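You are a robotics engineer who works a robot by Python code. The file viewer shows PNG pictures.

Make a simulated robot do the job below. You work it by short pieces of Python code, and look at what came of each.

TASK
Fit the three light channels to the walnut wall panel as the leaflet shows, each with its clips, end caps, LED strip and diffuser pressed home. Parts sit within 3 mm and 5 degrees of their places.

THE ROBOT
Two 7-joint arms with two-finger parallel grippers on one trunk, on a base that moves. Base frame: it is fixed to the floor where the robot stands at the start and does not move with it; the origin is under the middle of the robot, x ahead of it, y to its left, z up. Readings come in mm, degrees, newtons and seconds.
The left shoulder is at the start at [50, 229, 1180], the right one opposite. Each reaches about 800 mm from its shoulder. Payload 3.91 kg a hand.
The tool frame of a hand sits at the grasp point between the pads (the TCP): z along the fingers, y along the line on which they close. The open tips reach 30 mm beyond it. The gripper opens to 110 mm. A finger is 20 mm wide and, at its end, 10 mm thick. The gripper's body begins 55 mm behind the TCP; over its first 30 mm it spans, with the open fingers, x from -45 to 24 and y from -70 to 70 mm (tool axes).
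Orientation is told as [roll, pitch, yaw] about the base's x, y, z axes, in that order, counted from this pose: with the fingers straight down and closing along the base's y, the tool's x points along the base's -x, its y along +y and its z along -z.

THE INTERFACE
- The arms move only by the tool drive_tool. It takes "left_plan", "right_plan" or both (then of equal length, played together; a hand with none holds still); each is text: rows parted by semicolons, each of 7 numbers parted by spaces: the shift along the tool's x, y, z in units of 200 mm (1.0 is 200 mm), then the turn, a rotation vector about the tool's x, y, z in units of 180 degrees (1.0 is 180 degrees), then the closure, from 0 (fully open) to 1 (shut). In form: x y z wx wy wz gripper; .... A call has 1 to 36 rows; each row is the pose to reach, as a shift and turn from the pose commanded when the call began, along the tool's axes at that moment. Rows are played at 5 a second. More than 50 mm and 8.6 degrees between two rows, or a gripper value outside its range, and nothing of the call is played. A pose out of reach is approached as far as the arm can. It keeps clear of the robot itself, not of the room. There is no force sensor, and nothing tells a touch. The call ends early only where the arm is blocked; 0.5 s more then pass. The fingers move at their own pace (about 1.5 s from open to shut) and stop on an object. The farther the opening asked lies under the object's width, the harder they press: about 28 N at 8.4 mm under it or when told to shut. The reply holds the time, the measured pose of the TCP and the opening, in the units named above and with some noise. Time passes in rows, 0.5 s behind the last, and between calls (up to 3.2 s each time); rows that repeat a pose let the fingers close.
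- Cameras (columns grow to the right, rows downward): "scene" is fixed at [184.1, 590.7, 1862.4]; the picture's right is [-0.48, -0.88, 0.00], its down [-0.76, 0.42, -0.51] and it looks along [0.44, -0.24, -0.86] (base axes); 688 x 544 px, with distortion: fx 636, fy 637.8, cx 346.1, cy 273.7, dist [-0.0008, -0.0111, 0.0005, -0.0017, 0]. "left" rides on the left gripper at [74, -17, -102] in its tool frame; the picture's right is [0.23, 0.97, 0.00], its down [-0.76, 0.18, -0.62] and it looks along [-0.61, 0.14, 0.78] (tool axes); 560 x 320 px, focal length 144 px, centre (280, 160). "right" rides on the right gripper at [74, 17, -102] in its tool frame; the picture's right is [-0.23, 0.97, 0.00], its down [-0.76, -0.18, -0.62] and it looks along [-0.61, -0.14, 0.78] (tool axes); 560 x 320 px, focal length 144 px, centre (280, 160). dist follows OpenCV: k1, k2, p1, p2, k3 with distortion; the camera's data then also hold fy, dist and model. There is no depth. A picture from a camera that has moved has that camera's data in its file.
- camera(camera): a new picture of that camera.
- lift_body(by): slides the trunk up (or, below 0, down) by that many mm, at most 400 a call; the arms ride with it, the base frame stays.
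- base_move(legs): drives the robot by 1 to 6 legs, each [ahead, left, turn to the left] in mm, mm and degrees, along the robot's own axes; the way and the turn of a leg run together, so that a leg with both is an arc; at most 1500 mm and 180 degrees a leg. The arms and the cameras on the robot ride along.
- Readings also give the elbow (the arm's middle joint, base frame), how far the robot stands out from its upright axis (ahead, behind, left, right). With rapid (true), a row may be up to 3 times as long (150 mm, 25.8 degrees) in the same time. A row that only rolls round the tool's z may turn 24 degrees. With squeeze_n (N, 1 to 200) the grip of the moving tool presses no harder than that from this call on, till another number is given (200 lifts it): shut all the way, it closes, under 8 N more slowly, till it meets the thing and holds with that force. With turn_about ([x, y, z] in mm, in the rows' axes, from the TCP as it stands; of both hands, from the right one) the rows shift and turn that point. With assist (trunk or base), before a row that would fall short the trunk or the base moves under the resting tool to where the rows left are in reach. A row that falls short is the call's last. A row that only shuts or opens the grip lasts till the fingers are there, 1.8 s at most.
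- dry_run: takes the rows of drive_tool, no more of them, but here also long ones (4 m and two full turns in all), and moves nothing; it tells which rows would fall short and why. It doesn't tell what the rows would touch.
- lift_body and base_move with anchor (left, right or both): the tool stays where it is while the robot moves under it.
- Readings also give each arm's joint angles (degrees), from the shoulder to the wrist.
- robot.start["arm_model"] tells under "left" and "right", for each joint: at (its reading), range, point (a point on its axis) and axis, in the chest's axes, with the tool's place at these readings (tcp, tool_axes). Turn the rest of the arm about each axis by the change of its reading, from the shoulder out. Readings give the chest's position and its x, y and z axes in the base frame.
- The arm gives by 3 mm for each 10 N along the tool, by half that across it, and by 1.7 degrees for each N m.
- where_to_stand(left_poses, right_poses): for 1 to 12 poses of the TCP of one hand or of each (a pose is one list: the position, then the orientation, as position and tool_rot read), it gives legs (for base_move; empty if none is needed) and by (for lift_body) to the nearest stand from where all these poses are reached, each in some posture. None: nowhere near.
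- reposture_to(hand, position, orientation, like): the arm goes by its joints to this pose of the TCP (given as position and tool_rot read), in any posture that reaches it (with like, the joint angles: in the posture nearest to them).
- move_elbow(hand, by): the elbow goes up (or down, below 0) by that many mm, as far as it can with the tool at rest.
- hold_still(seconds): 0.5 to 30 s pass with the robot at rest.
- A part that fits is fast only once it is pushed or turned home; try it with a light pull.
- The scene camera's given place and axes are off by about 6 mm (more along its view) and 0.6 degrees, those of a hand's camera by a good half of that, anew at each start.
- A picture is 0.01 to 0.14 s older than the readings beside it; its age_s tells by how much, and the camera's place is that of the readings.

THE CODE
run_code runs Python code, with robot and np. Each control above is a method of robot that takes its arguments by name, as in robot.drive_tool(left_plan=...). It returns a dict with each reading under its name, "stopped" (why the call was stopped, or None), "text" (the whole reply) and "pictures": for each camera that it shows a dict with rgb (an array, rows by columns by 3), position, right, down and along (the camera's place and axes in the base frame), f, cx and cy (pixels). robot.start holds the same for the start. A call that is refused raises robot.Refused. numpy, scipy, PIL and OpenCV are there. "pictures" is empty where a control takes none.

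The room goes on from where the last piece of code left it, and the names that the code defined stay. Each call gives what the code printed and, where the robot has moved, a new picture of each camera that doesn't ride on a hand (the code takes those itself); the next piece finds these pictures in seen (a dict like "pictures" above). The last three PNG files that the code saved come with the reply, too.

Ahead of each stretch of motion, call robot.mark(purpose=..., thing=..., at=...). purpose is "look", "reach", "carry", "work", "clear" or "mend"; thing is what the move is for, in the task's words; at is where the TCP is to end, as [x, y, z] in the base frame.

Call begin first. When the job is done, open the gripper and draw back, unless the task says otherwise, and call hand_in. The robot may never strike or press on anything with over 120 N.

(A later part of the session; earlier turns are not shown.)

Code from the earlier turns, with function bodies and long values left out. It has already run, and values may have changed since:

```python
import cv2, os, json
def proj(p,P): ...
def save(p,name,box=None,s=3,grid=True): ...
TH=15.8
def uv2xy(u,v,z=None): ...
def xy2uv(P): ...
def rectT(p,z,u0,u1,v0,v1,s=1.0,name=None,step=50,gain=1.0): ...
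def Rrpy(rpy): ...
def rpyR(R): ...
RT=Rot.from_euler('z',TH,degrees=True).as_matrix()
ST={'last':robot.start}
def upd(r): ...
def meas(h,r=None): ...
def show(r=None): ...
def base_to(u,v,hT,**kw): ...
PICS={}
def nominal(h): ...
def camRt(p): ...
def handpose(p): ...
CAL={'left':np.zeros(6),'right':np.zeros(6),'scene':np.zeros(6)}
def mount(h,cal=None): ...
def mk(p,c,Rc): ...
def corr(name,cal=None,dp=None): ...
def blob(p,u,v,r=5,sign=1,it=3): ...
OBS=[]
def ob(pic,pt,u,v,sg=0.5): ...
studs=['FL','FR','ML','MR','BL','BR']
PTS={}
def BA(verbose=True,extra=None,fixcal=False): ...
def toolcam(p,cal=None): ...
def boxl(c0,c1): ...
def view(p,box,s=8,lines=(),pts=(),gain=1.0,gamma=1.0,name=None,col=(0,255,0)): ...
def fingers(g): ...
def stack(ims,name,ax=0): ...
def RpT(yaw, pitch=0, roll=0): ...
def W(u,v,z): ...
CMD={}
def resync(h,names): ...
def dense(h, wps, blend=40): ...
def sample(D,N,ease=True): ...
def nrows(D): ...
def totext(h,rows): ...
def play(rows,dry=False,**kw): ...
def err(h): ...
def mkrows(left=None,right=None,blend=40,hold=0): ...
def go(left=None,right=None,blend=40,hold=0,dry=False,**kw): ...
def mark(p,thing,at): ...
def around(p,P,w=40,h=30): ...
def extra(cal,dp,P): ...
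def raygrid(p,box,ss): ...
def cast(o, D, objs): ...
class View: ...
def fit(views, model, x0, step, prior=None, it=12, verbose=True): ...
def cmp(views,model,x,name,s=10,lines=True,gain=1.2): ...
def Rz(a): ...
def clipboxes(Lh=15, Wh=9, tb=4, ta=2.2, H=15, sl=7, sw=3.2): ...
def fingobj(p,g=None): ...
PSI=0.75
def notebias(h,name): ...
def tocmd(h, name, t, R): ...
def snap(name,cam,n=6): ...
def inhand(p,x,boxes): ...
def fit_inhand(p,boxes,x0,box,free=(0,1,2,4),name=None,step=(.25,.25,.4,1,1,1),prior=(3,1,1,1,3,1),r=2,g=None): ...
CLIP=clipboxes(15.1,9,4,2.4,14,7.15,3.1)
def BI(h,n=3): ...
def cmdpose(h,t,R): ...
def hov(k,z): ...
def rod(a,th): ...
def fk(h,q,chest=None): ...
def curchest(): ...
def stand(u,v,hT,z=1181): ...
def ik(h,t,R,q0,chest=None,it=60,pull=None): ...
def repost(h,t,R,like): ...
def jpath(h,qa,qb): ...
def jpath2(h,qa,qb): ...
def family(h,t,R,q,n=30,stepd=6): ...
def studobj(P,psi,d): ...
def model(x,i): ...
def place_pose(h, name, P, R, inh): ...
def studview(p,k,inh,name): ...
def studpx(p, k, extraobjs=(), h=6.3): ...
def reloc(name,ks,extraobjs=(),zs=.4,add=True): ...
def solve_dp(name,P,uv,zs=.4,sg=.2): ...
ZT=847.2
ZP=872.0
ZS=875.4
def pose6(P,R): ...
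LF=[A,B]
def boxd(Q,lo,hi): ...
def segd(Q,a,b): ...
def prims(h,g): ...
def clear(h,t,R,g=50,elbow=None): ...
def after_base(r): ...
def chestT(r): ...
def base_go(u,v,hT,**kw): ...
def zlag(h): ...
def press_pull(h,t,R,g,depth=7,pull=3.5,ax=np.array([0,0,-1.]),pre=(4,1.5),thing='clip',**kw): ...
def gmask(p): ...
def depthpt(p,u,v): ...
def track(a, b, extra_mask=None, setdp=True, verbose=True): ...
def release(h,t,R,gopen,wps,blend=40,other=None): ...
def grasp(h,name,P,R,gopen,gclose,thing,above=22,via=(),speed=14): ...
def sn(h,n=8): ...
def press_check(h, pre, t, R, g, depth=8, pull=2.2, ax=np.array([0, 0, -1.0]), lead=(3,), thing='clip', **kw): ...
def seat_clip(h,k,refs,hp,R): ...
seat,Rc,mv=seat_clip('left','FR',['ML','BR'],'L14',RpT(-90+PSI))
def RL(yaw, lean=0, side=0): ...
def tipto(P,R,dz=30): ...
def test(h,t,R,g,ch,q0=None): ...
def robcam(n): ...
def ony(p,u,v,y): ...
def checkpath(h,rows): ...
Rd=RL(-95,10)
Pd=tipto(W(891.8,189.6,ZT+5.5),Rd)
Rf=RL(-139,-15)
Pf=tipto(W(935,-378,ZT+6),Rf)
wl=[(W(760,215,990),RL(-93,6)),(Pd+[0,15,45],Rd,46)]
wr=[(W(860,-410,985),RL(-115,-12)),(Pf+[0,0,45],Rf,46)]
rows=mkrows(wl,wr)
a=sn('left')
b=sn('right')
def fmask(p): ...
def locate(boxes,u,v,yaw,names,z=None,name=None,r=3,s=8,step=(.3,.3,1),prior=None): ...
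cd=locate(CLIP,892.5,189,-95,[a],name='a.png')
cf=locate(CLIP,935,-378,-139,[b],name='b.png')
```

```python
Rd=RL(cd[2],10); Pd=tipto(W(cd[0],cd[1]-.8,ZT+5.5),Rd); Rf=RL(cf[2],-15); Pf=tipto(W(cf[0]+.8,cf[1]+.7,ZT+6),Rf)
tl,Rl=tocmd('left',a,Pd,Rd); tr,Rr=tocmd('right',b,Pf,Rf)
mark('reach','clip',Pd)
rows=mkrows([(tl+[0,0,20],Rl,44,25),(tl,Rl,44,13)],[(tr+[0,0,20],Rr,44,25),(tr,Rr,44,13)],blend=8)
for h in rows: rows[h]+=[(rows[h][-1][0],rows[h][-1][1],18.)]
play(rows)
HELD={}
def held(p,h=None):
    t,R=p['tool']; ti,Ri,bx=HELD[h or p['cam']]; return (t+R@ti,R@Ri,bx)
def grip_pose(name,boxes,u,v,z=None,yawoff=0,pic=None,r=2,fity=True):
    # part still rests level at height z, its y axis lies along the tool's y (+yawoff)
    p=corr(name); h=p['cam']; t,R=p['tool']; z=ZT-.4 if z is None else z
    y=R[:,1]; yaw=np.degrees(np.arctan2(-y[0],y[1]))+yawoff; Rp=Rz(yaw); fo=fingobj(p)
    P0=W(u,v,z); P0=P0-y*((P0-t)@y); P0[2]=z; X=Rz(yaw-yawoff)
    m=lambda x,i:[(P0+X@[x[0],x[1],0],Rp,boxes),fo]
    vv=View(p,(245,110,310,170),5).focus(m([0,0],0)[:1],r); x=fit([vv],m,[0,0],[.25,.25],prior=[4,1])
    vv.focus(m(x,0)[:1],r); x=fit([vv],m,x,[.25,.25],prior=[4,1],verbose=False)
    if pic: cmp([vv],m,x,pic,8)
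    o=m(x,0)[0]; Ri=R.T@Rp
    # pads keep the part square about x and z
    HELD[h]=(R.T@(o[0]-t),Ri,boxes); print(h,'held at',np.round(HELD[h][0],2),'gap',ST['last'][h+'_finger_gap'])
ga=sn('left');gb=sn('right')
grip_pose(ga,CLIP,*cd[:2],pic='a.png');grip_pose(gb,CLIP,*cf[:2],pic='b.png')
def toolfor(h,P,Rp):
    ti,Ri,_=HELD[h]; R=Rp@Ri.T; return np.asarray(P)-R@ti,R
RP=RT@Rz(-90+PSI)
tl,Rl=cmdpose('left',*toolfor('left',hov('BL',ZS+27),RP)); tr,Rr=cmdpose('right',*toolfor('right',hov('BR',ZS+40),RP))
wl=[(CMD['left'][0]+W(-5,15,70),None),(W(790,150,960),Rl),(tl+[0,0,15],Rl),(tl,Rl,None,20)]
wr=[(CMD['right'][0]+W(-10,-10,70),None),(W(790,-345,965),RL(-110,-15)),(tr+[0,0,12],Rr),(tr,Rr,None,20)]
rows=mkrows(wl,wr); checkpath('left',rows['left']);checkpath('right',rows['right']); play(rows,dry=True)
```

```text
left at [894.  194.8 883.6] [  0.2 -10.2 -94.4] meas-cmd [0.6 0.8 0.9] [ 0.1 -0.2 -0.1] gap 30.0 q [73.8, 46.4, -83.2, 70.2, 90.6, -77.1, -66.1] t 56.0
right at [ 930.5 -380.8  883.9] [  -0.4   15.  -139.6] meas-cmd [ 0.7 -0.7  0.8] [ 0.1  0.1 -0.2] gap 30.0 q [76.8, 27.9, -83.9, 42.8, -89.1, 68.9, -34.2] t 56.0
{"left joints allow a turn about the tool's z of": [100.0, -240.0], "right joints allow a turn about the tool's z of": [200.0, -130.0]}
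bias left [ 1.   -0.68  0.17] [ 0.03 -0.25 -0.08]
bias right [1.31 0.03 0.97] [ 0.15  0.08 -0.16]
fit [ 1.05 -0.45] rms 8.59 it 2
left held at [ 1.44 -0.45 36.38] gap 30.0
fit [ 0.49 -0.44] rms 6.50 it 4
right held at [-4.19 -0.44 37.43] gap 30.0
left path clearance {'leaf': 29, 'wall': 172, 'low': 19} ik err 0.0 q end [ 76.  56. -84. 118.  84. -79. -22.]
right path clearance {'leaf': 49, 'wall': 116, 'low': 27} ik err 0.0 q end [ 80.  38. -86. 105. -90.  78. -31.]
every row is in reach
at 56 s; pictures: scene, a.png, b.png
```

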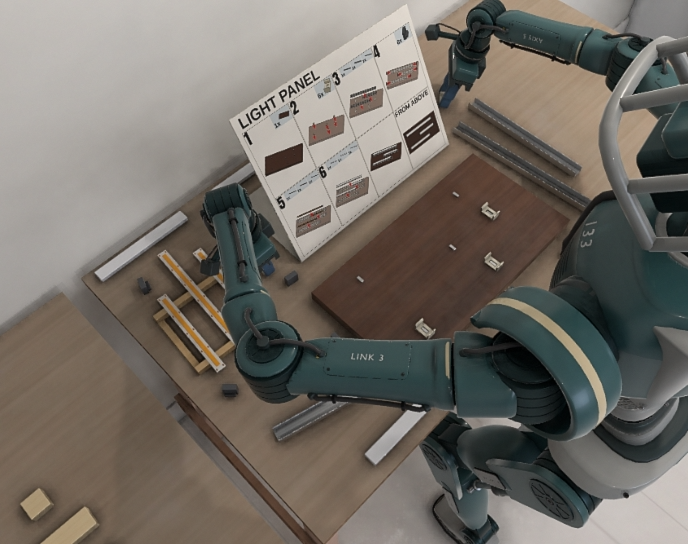

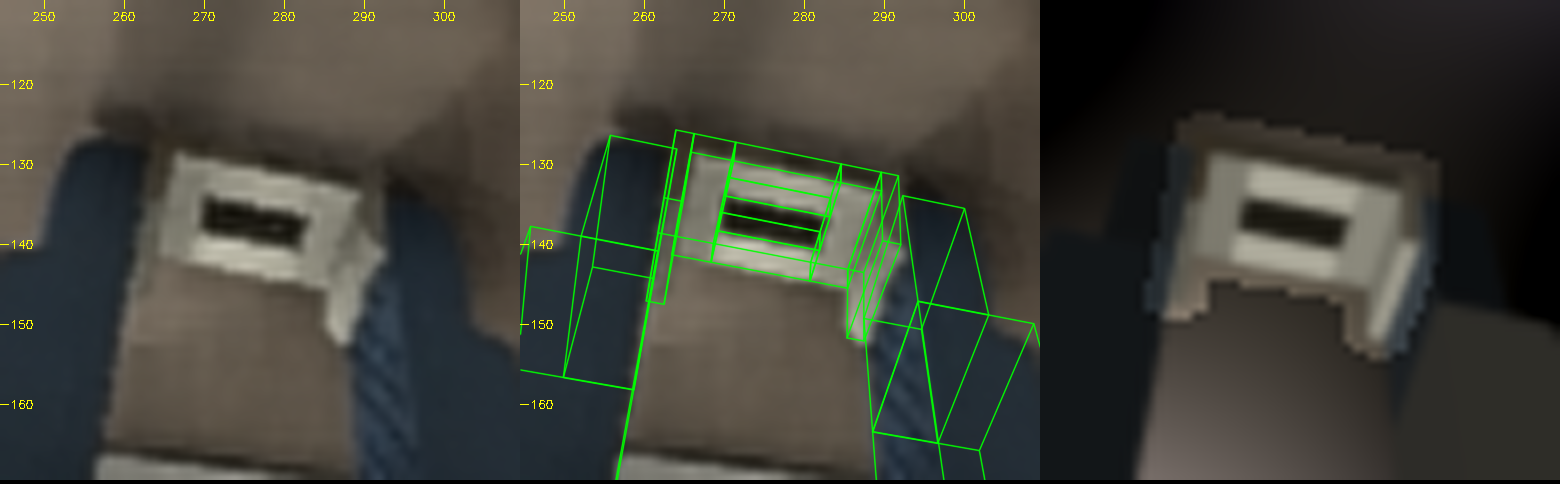

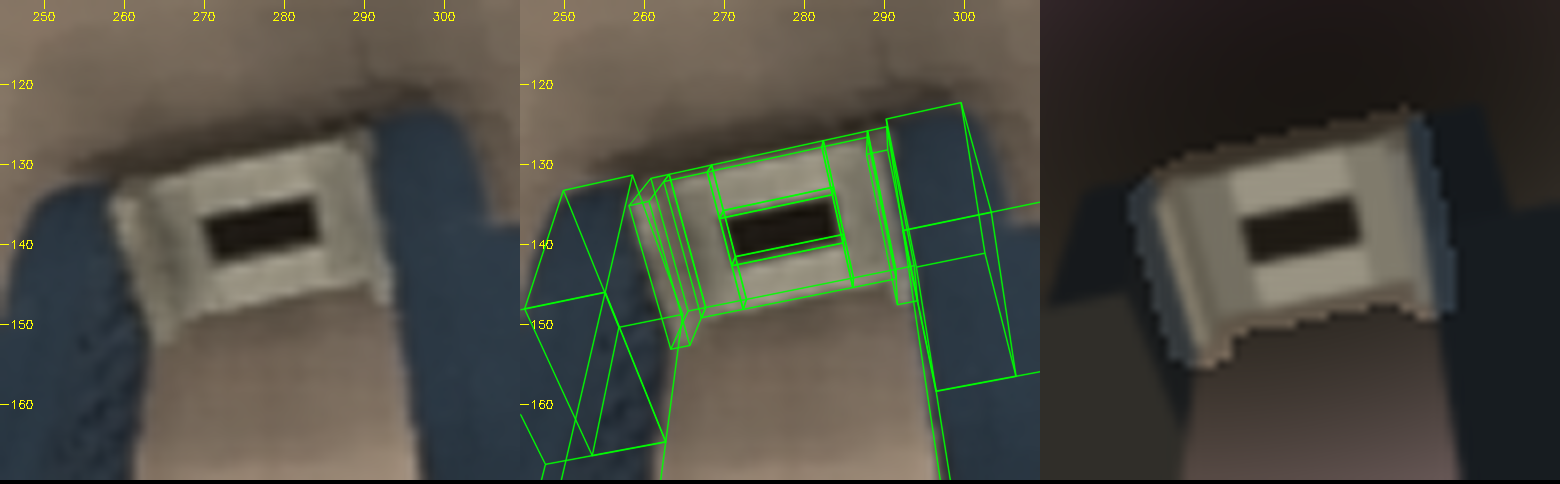

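```python
tr=tr+W(0,-9,-10)
wr=[(CMD['right'][0]+W(-10,-10,70),None),(W(790,-345,965),RL(-110,-15)),(tr+[0,0,12],Rr),(tr,Rr,None,20)]
mark('carry','clip',hov('BL',908))
go(wl,wr)
a=sn('left');b=sn('right')
stack([view(corr(a),(100,0,560,220),3,pts=[PTS[k] for k in studs]),view(corr(b),(100,0,560,220),3,pts=[PTS[k] for k in studs])],'c.png')
```

```text
left at [731.3  96.4 939.1] [  0.  -10.2 -89.3] meas-cmd [-0.  -0.5  0.5] [ 0.   0.3 -0. ] gap 30.0 q [77.1, 56.6, -85.0, 118.0, 84.8, -78.6, -22.2] t 58.9
right at [ 737.  -195.1  942.8] [ -0.3  15.  -89.2] meas-cmd [ 1.6 -3.1  0.2] [-0.  -0.1  0.1] gap 30.0 q [79.2, 39.3, -85.9, 104.4, -90.5, 77.0, -33.3] t 58.9
{"left joints allow a turn about the tool's z of": [150.0, -190.0], "right joints allow a turn about the tool's z of": [200.0, -130.0]}
bias left [ 0.2  -1.25  0.03] [0.01 0.15 0.  ]
bias right [ 1.49 -2.   -0.66] [-0.03 -0.13  0.19]
at 59 s; pictures: scene, c.png
```

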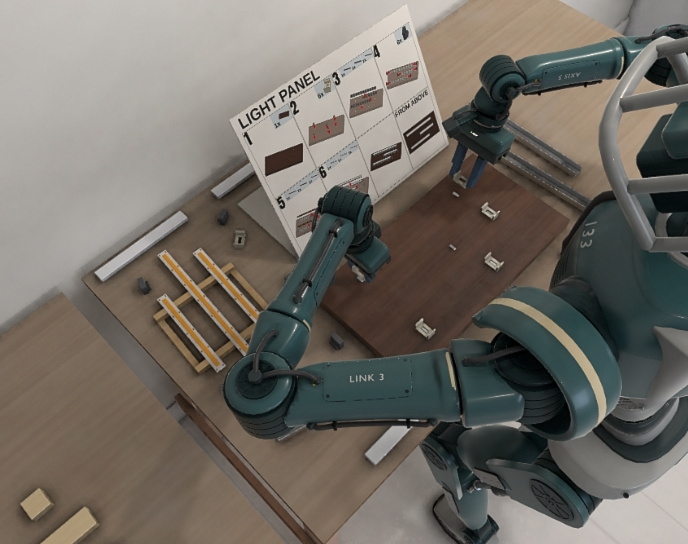

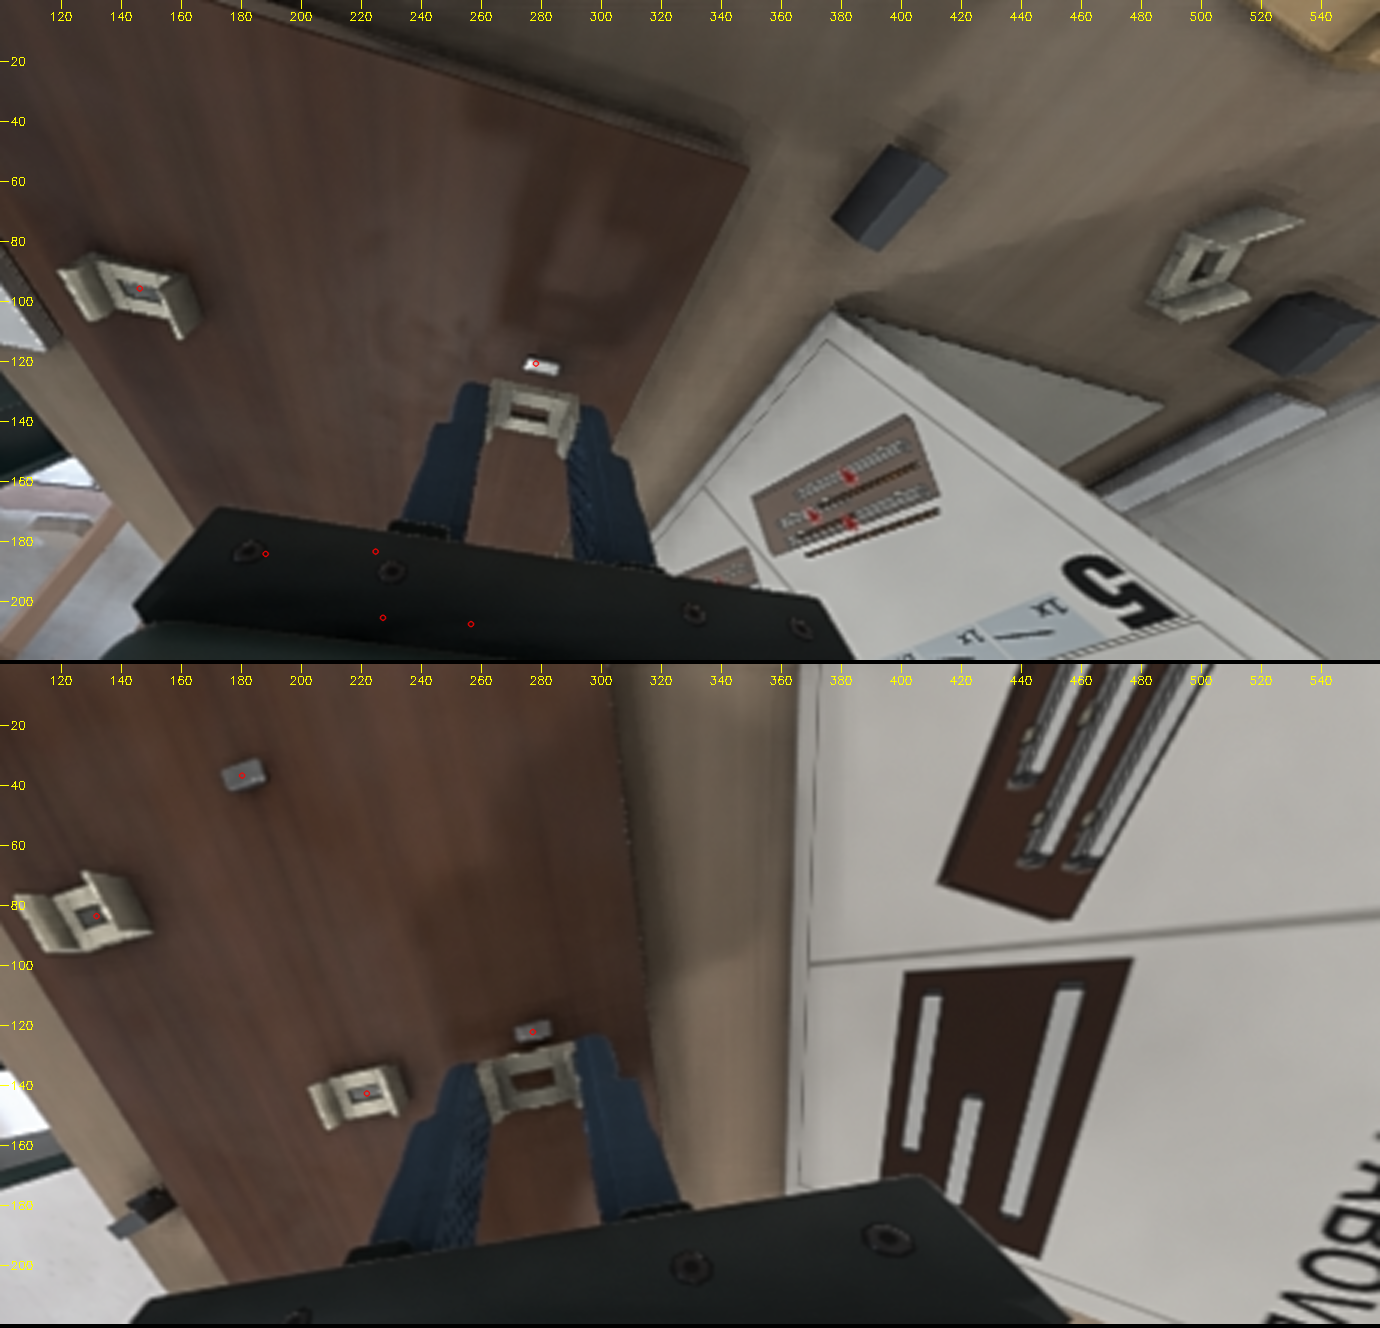

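```python
CLIPS=CLIP[:-1]+[((-3.1,-7.15,0),(3.1,7.15,3.9),[36]*6),((-2.3,-6.3,0),(2.3,6.3,4.0),[37]*6)]
def clippx(p,k,extraobjs=(),pic=None):
    P=np.r_[PTS[k][:2],ZS-4]; m=lambda x,i:[(P+np.r_[x,0],RP,CLIPS)]+list(extraobjs)
    cs=np.array([P+RP@[a,b,c] for a in(-9,9) for b in(-15,15) for c in(0,14)]); q=proj(p,cs)
    v=View(p,(*(q.min(0)-7),*(q.max(0)+8)),4).focus(m([0,0],0)[:1],3)
    if p['cam']!='scene': v.w*=1-fmask(p)[v.box[1]:v.box[3],v.box[0]:v.box[2]]
    x=fit([v],m,[0,0],[.3,.3],prior=[3,3],verbose=False)
    if pic: cmp([v],m,x,pic,8)
    return proj(p,P+np.r_[x,4]),x
SEATED={'MR','FL','FR'}
def refpx(p,k,ex=()): return clippx(p,k,ex) if k in SEATED else studpx(p,k,ex)
def addrefs(name,ks,ex=()):
    p=corr(name); uv=[]
    for k in ks:
        a_,x=refpx(p,k,ex); uv.append(a_); ob(name,k,*a_,.25); print(name,k,'seen-pred',np.round(xy2uv(x),2))
    return uv
def extra2(cal,dp,P):
    r=extra(cal,dp,P); e=P['BL']-P['BR']+P['FL']-P['FR']; e[2]=0; e/=np.linalg.norm(e); n=np.array([e[1],-e[0],0])
    r+=[(P[k+'L']-P[k+'R'])@n/.1 for k in 'FMB']; return r
addrefs(a,['BL','FL'],[held(corr(a))]); addrefs(b,['BR','MR','ML','FR'],[held(corr(b))]); ob(a,'pBL',349.5,55,.6)
BA(False,extra=extra2)
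def studmap():
    print({k:np.round(xy2uv(PTS[k]),1).tolist() for k in studs+['pFL','pFLb','pBL','pFR','pBR']}); e=xy2uv(PTS['BL']-PTS['BR']+PTS['FL']-PTS['FR']); return np.degrees(np.arctan2(-e[0],e[1]))
print(studmap(),CAL)
for n in(a,b): print([ (o[1],np.round(proj(corr(n),PTS[o[1]])-o[2:4],2).tolist()) for o in OBS if o[0]==n])
```

```text
L108 BL seen-pred [ 2.49 -0.96]
L108 FL seen-pred [ 0.31 -1.68]
R109 BR seen-pred [-0.22 -0.21]
R109 MR seen-pred [-0.79 -0.24]
R109 ML seen-pred [ 0.41 -0.14]
R109 FR seen-pred [-0.27  0.43]
{'FL': [584.2, 84.8, 875.4], 'FR': [585.7, -104.2, 875.6], 'ML': [660.5, -78.9, 875.3], 'MR': [661.4, -188.7, 875.4], 'BL': [733.5, 91.0, 875.2], 'BR': [735.7, -177.8, 875.4], 'pFL': [539.7, 169.0, 871.1], 'pFLb': [539.7, 169.0, 848.0], 'pBL': [777.7, 171.2, 871.1], 'pFR': [543.3, -288.3, 871.2], 'pBR': [782.5, -287.0, 871.1]}
0.4716244312678492 {'left': array([ 4.91561459,  2.62283919, -3.87444802, -0.26843046, -0.10109066,  0.18704684]), 'right': array([-7.37755034,  0.51585501,  9.81273722, -0.48502057,  0.10786809,  0.0870293 ]), 'scene': array([-1.46625743, -3.79339009,  2.38819125, -0.02536014, -0.58017196, -0.19519263])}
[('BL', [-0.08, 0.03]), ('FL', [0.03, -0.22]), ('pBL', [-0.25, 0.13])]
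[('BR', [-0.07, -0.01]), ('MR', [0.4, -0.22]), ('ML', [-0.23, 0.0]), ('FR', [0.04, 0.18])]
at 59 s; pictures: none, as the robot has not moved
```

```python
PSI=0.5; RP=RT@Rz(-90+PSI)
grip_pose(ga,CLIP,*cd[:2]);grip_pose(gb,CLIP,*cf[:2])
def aim(h,name,P,Rp): return tocmd(h,name,*toolfor(h,P,Rp))
def studview(p,k):
    o=held(p); s=studobj(PTS[k],PSI,[6.5,2.5,ZS-ZP])
    L=[(o[0]+o[1]@a,o[0]+o[1]@b) for a,b in boxl(*CLIP[-1][:2])]+[(s[0]+s[1]@a,s[0]+s[1]@b,(255,0,0)) for a,b in boxl(*s[2][0][:2]) if a[2]>1 and b[2]>1]
    bx=around(p,o[0],24,18); return np.concatenate([view(p,bx,12,gain=1.2),view(p,bx,12,L,gain=1.2)],1)
def press_both(J,depth=8,pull=2.2,ax=np.array([0,0,-1.]),lead=(3,),thing='clip',**kw):
    # J: h -> (pre picture, t, R, gap)
    mark('work',thing,next(iter(J.values()))[1]); AX=ax if isinstance(ax,dict) else {h:ax for h in J}
    play({h:[(t-AX[h]*s,R,g) for s in lead]+[(t+AX[h]*s,R,g) for s in (0,depth*.5,depth)] for h,(pre,t,R,g) in J.items()},**kw)
    out={}
    for h,(pre,t,R,g) in J.items():
        a=sn(h); track(pre,a); seat=PICS[pre]['cmd'][0]+(corr(a)['tool'][0]-corr(pre)['tool'][0])
        print(' ',h,'seat-aim',np.round(xy2uv(seat-t),2),'force ~%.0f N'%((CMD[h][0]-seat)@AX[h]/.3)); out[h]=dict(pic=a,seat=seat,R=R,g=g)
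    if pull: pull_both(out,pull,AX)
    return out
def pull_both(out,pull,AX):
    play({h:[(o['seat']+AX[h]*1,o['R'],o['g']),(o['seat']-AX[h]*pull,o['R'],o['g'])] for h,o in out.items()})
    for h,o in out.items():
        b=sn(h); d=track(o['pic'],b,verbose=False); o['mv']=-float(W(*d)@AX[h]); o['pic2']=b; print(' ',h,'PULL moved %.2f'%o['mv'],np.round(d,2))
def seat_clips(J):
    # J: h -> (stud, refs, hover picture)
    w={h:[(*aim(h,n,np.r_[PTS[k][:2],ZS+2],RP),None,14)] for h,(k,refs,n) in J.items()}
    go(**w); K={}
    for h,(k,refs,n) in J.items():
        a=sn(h); track(n,a)
        if refs:
            p=corr(a); uv=[refpx(p,r,[held(p)])[0] for r in refs]; solve_dp(a,[PTS[r] for r in refs],uv,zs=.7,sg=.3)
        print(h,'clip-stud',np.round(xy2uv(held(corr(a))[0]-PTS[k]),2))
        K[h]=(a,*aim(h,a,np.r_[PTS[k][:2],ZP],RP),18)
    out=press_both(K); stack([studview(corr(o['pic2']),J[h][0]) for h,o in out.items()],'c.png'); return out
out=seat_clips({'left':('BL',['FL'],a),'right':('BR',['MR','ML'],b)})
```

```text
fit [ 1.14 -0.46] rms 8.69 it 2
left held at [ 1.37 -0.46 36.4 ] gap 30.0
fit [ 0.53 -0.37] rms 6.52 it 3
right held at [-4.24 -0.37 37.41] gap 30.0
left at [736.2  94.9 914.8] [  0.  -10.2 -89.3] meas-cmd [ 1.9 -2.   0.8] [0.1 0.4 0.2] gap 30.0 q [74.4, 55.8, -86.2, 116.0, 82.0, -76.1, -23.3] t 60.0
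right at [ 734.2 -183.3  916.1] [ -0.3  14.9 -89.6] meas-cmd [-0.7 -1.9  0.5] [-0.1 -0.2  0.2] gap 30.0 q [76.6, 37.3, -87.4, 103.4, -93.6, 74.5, -31.8] t 60.0
{"left joints allow a turn about the tool's z of": [150.0, -190.0], "right joints allow a turn about the tool's z of": [200.0, -140.0]}
bias left [ 1.47 -2.66  0.12] [0.02 0.29 0.18]
 track L108 -> L110 n 130 med 0.5 moved [  4.62   0.08 -25.2 ] rot [ 0.03 -0.11  0.04] tool [735.38  96.15 912.84] tool-cmd [ 1.08 -0.79 -1.18]
tool [735.75  96.49 913.32] tool-cmd [ 1.44 -0.44 -0.69] res [ 0.08 -0.12]
left clip-stud [1.93 0.4  2.08]
bias right [-0.11 -0.76  0.68] [-0.15 -0.23  0.22]
 track R109 -> R111 n 71 med 0.61 moved [ -1.23  12.12 -27.54] rot [-0.21 -0.08 -0.43] tool [ 735.67 -181.8   914.08] tool-cmd [ 0.77 -0.41 -1.52]
tool [ 735.64 -182.29  915.36] tool-cmd [ 0.73 -0.9  -0.23] res [ 0.7  -0.41 -0.54  0.29]
right clip-stud [-0.71  1.04  2.69]
left at [734.3  95.4 908.6] [  0.9 -10.5 -89.6] meas-cmd [ 2.  -1.2  7.9] [-0.2 -0.4  0.2] gap 30.0 q [74.3, 55.9, -87.9, 116.1, 80.7, -74.1, -23.3] t 61.0
right at [ 737.2 -184.4  909. ] [ -0.1  15.4 -90. ] meas-cmd [ 1.6 -1.9  7.5] [ 0.3 -0.5 -0.2] gap 30.0 q [77.1, 37.4, -89.6, 102.6, -93.3, 72.0, -32.3] t 61.0
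{"left joints allow a turn about the tool's z of": [150.0, -190.0], "right joints allow a turn about the tool's z of": [200.0, -140.0]}
bias left [ 2.3  -0.83  7.19] [-0.26 -0.37  0.24]
 track L110 -> L112 n 139 med 0.25 moved [-1.71 -0.4  -6.02] rot [-0.2  -0.85 -0.31] tool [734.05  96.09 907.31] tool-cmd [ 1.74 -0.45  6.56]
  left seat-aim [ 0.29 -0.   -0.75] force ~24 N
bias right [ 1.05 -0.69  7.13] [ 0.26 -0.5  -0.12]
 track R111 -> R113 n 102 med 0.19 moved [ 1.35 -1.23 -6.61] rot [ 0.51 -0.28 -0.43] tool [ 736.99 -183.52  908.75] tool-cmd [ 1.32 -1.02  7.29]
  right seat-aim [ 0.59 -0.13 -0.47] force ~25 N
left at [734.5  95.3 908.6] [  0.6 -10.5 -89.8] meas-cmd [ 1.9 -1.2 -1.6] [-0.2 -0.1 -0. ] gap 30.0 q [74.6, 55.9, -87.7, 116.3, 81.1, -74.7, -23.2] t 61.6
right at [ 737.5 -184.3  909. ] [ -0.5  15.2 -90. ] meas-cmd [ 1.2 -1.6 -2.2] [ 0.1 -0.1 -0.1] gap 30.0 q [77.4, 37.4, -89.5, 102.8, -93.0, 72.5, -32.1] t 61.6
{"left joints allow a turn about the tool's z of": [150.0, -190.0], "right joints allow a turn about the tool's z of": [200.0, -140.0]}
bias left [ 2.4  -1.1  -1.78] [-0.16 -0.07  0.08]
  left PULL moved 0.02 [ 0.18 -0.05  0.02]
bias right [ 0.82 -0.54 -2.5 ] [ 0.03 -0.16 -0.1 ]
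  right PULL moved -0.02 [ 0.24  0.17 -0.02]
at 62 s; pictures: scene, c.png
```

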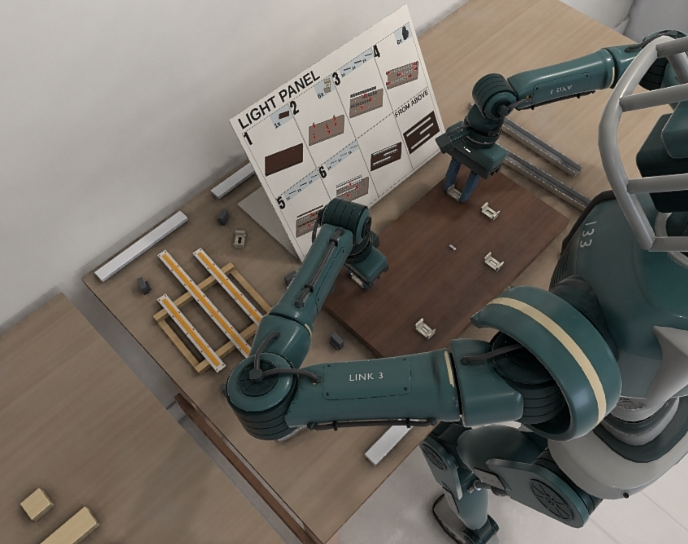

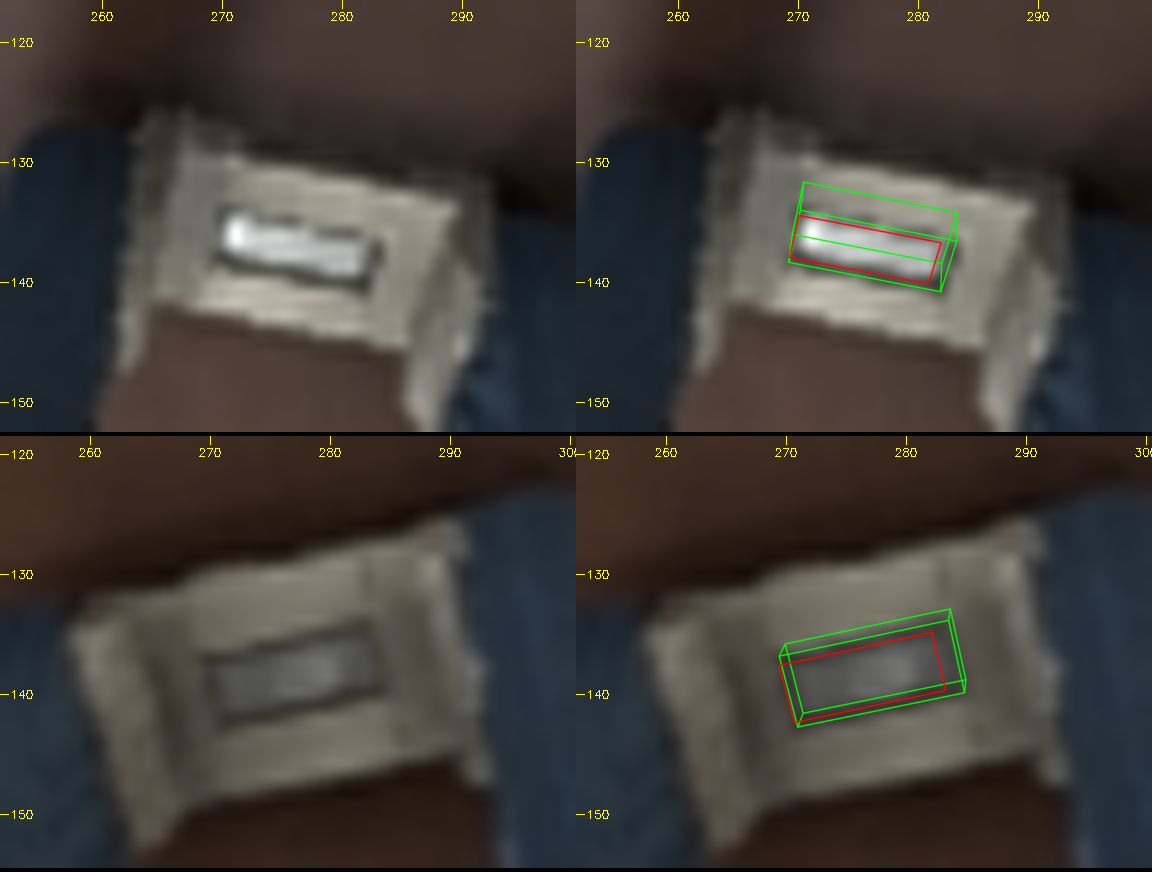

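```python
SEATED|={'BL','BR'}
S6=snap('S6','scene',8)
stack([view(corr('L106'),(0,100,200,320),3,gamma=.6),view(corr('L112'),(0,60,200,280),3,gamma=.6),view(corr('R113'),(0,60,200,280),3,gamma=.6)],'c.png',1)
save(S6,'a.png',(400,280,688,544),4)
R=RL(-130,10); e1=pose6(tipto(W(966.9,183.8,ZT+5),R),R)
print(robot.where_to_stand(left_poses=[e1,pose6(hov('ML',905),RL(-89,10))])['text'])
print(robot.where_to_stand(left_poses=[e1,pose6(W(1025,175,885),RL(-130,10)),pose6(W(1008,375,885),RL(-90,0))])['text'])
```

```text
legs: [[-75.0, 150.0, 0.0], [0.0, 0.0, -60.0]]
by: -100.0
legs: [[-75.0, 225.0, 0.0], [0.0, 0.0, -60.0]]
by: -200.0
at 62 s; pictures: scene, c.png, a.png
```

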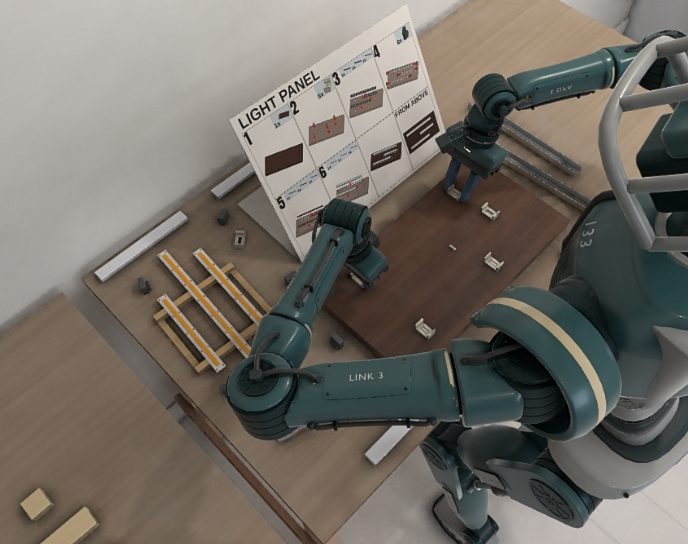

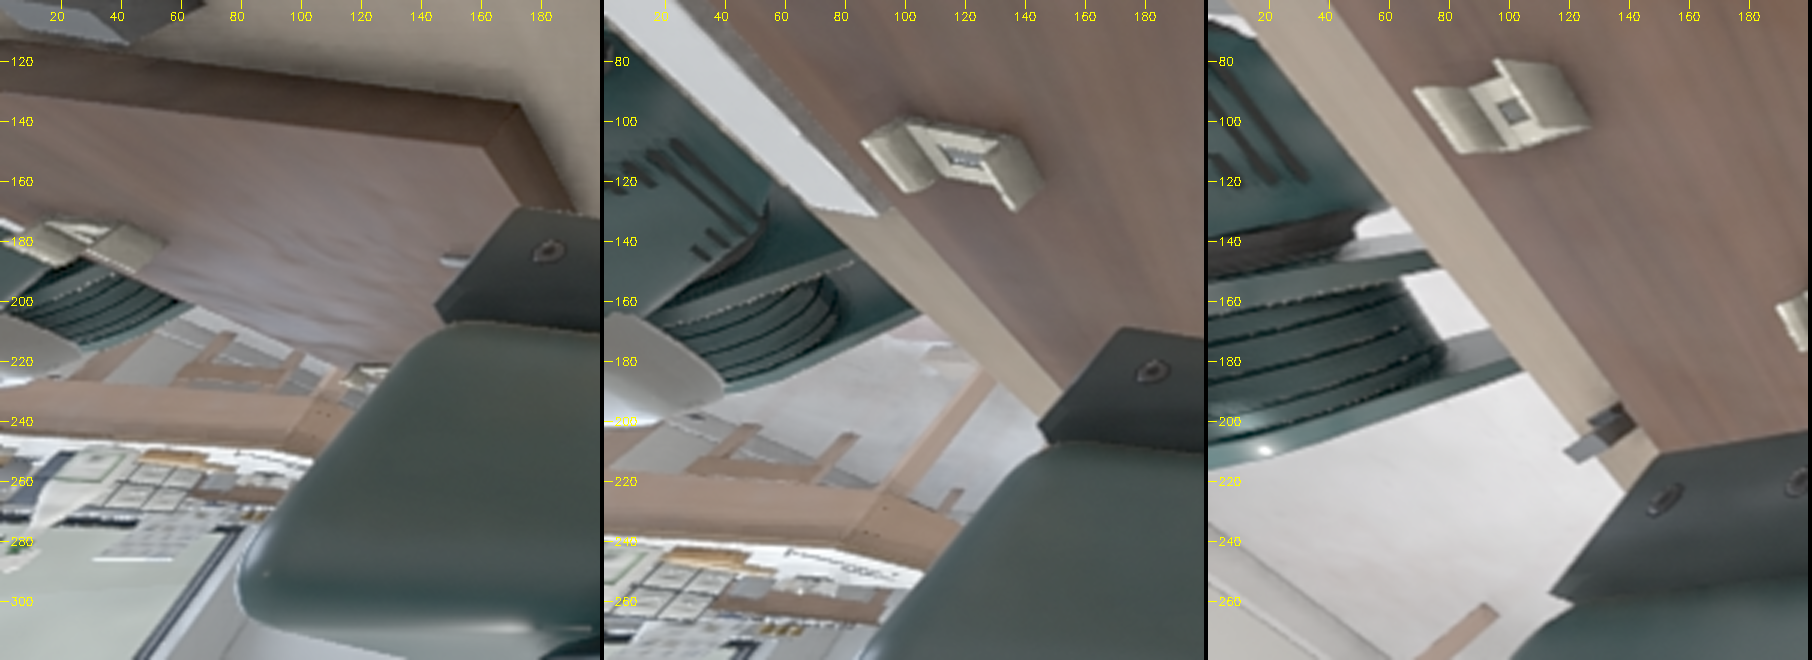

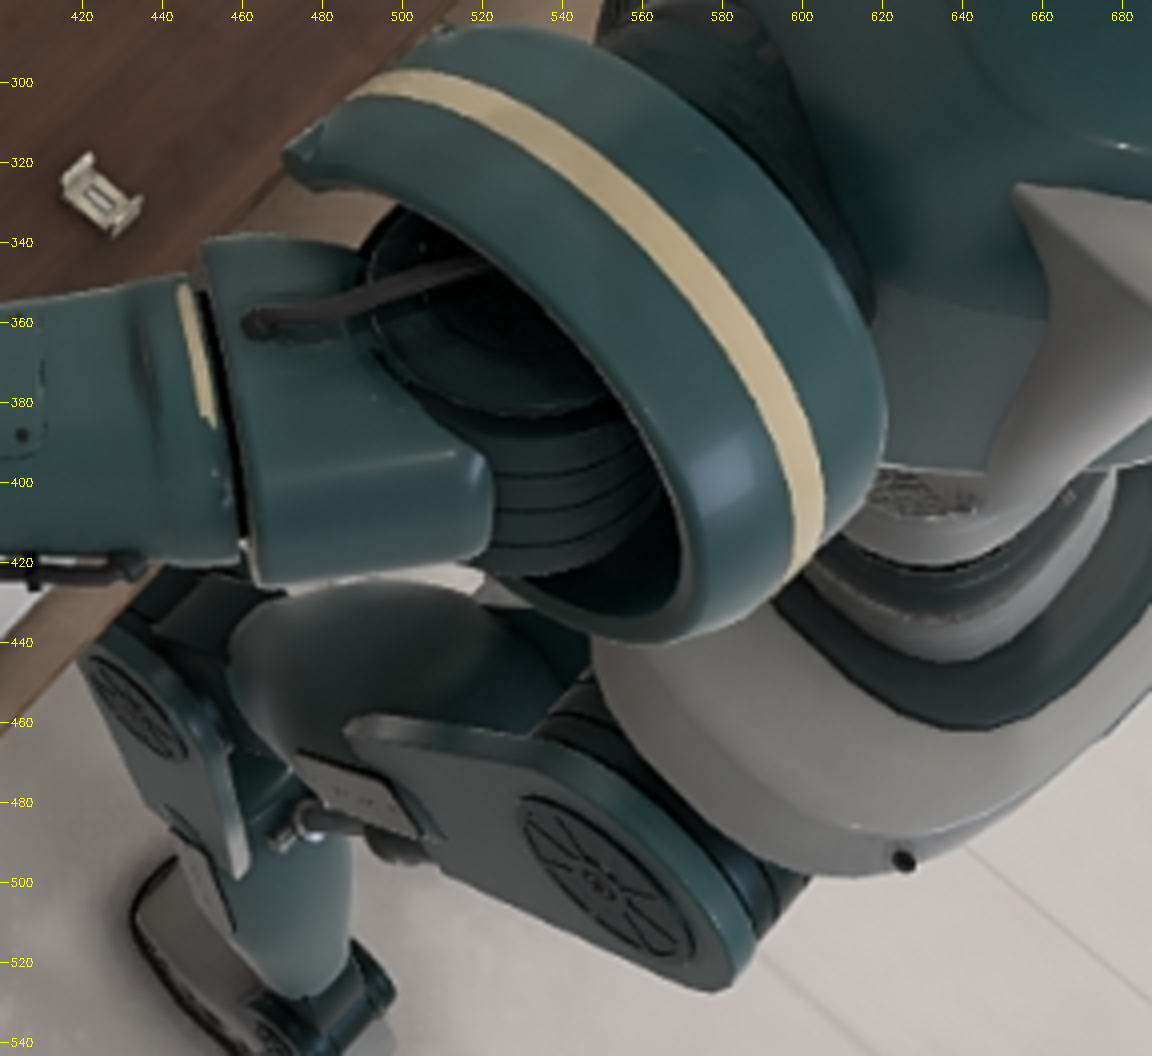

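```python
c=xy2uv(ST['last']['chest position']); hd=ST['last']['robot x, y, heading'][2]-TH; print(c,hd)
for z in(1175,1120,1085):
  for ya,le in((-138,4),(-138,8),(-130,4),(-130,7),(-122,4),(-122,7)):
    R=RL(ya,le); t=tipto(W(966.9,183.8,ZT+5),R); print(z,ya,le,*test('left',t,R,46,stand(c[0],c[1],hd,z)))
```

```text
[ 312.56663086  -49.37105706 1178.5       ] -6.200000000000001
1175 -138 4 [79, 22, -87, 29, 90, -83, -126] 0 {'leaf': 11, 'wall': 71, 'low': 4}
1175 -138 8 [80, 13, -86, 8, 93, -86, -137] 1 {'leaf': 22, 'wall': 64, 'low': 4}
1175 -130 4 [79, 23, -87, 30, 90, -83, -117] 0 {'leaf': 12, 'wall': 82, 'low': 4}
1175 -130 7 [79, 19, -86, 21, 92, -84, -123] 0 {'leaf': 21, 'wall': 78, 'low': 4}
1175 -122 4 [79, 24, -87, 32, 90, -82, -109] 0 {'leaf': 13, 'wall': 91, 'low': 4}
1175 -122 7 [79, 22, -86, 25, 92, -84, -113] 0 {'leaf': 23, 'wall': 86, 'low': 4}
1120 -138 4 [84, 25, -87, 35, 90, -88, -122] 0 {'leaf': 11, 'wall': 71, 'low': 4}
1120 -138 8 [84, 20, -86, 23, 92, -91, -129] 0 {'leaf': 22, 'wall': 64, 'low': 4}
1120 -130 4 [84, 26, -87, 36, 90, -88, -114] 0 {'leaf': 12, 'wall': 82, 'low': 4}
1120 -130 7 [84, 24, -86, 29, 92, -90, -118] 0 {'leaf': 21, 'wall': 78, 'low': 4}
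1120 -122 4 [84, 27, -86, 37, 90, -87, -106] 0 {'leaf': 13, 'wall': 91, 'low': 4}
1120 -122 7 [84, 25, -85, 32, 92, -89, -109] 0 {'leaf': 23, 'wall': 86, 'low': 4}
1085 -138 4 [88, 26, -86, 36, 90, -92, -122] 0 {'leaf': 11, 'wall': 71, 'low': 4}
1085 -138 8 [89, 22, -93, 26, 99, -93, -128] 0 {'leaf': 22, 'wall': 64, 'low': 4}
1085 -130 4 [87, 27, -86, 38, 90, -91, -113] 0 {'leaf': 12, 'wall': 82, 'low': 4}
1085 -130 7 [88, 25, -88, 31, 95, -92, -117] 0 {'leaf': 21, 'wall': 78, 'low': 4}
1085 -122 4 [87, 28, -86, 39, 90, -91, -105] 0 {'leaf': 13, 'wall': 91, 'low': 4}
1085 -122 7 [87, 26, -85, 34, 92, -92, -108] 0 {'leaf': 23, 'wall': 86, 'low': 4}
at 62 s; pictures: none, as the robot has not moved
```

```python
def leafrect(p,x0,x1,y0,y1,s,gain=1.):
    ex=(LF[1]-LF[0])/np.linalg.norm(LF[1]-LF[0]); ey=(LF[3]-LF[0])/np.linalg.norm(LF[3]-LF[0])
    X,Y=np.meshgrid(np.arange(x0,x1,1/s),np.arange(y1,y0,-1/s)); uv=proj(p,LF[0]+X[...,None]*ex+Y[...,None]*ey).astype(np.float32)
    return cv2.remap(p['rgb'].astype(np.float32),uv[...,0],uv[...,1],cv2.INTER_CUBIC)*gain
ims=[leafrect(corr(n),305,420,28,98,12) for n in('R10','R109')]
stack([np.clip(i,0,255).astype(np.uint8) for i in ims],'a.png')
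ims2=[leafrect(corr(n),205,315,25,105,12) for n in('R109','L14')]
stack([np.clip(i,0,255).astype(np.uint8) for i in ims2],'b.png')
```

```text
at 62 s; pictures: a.png, b.png
```

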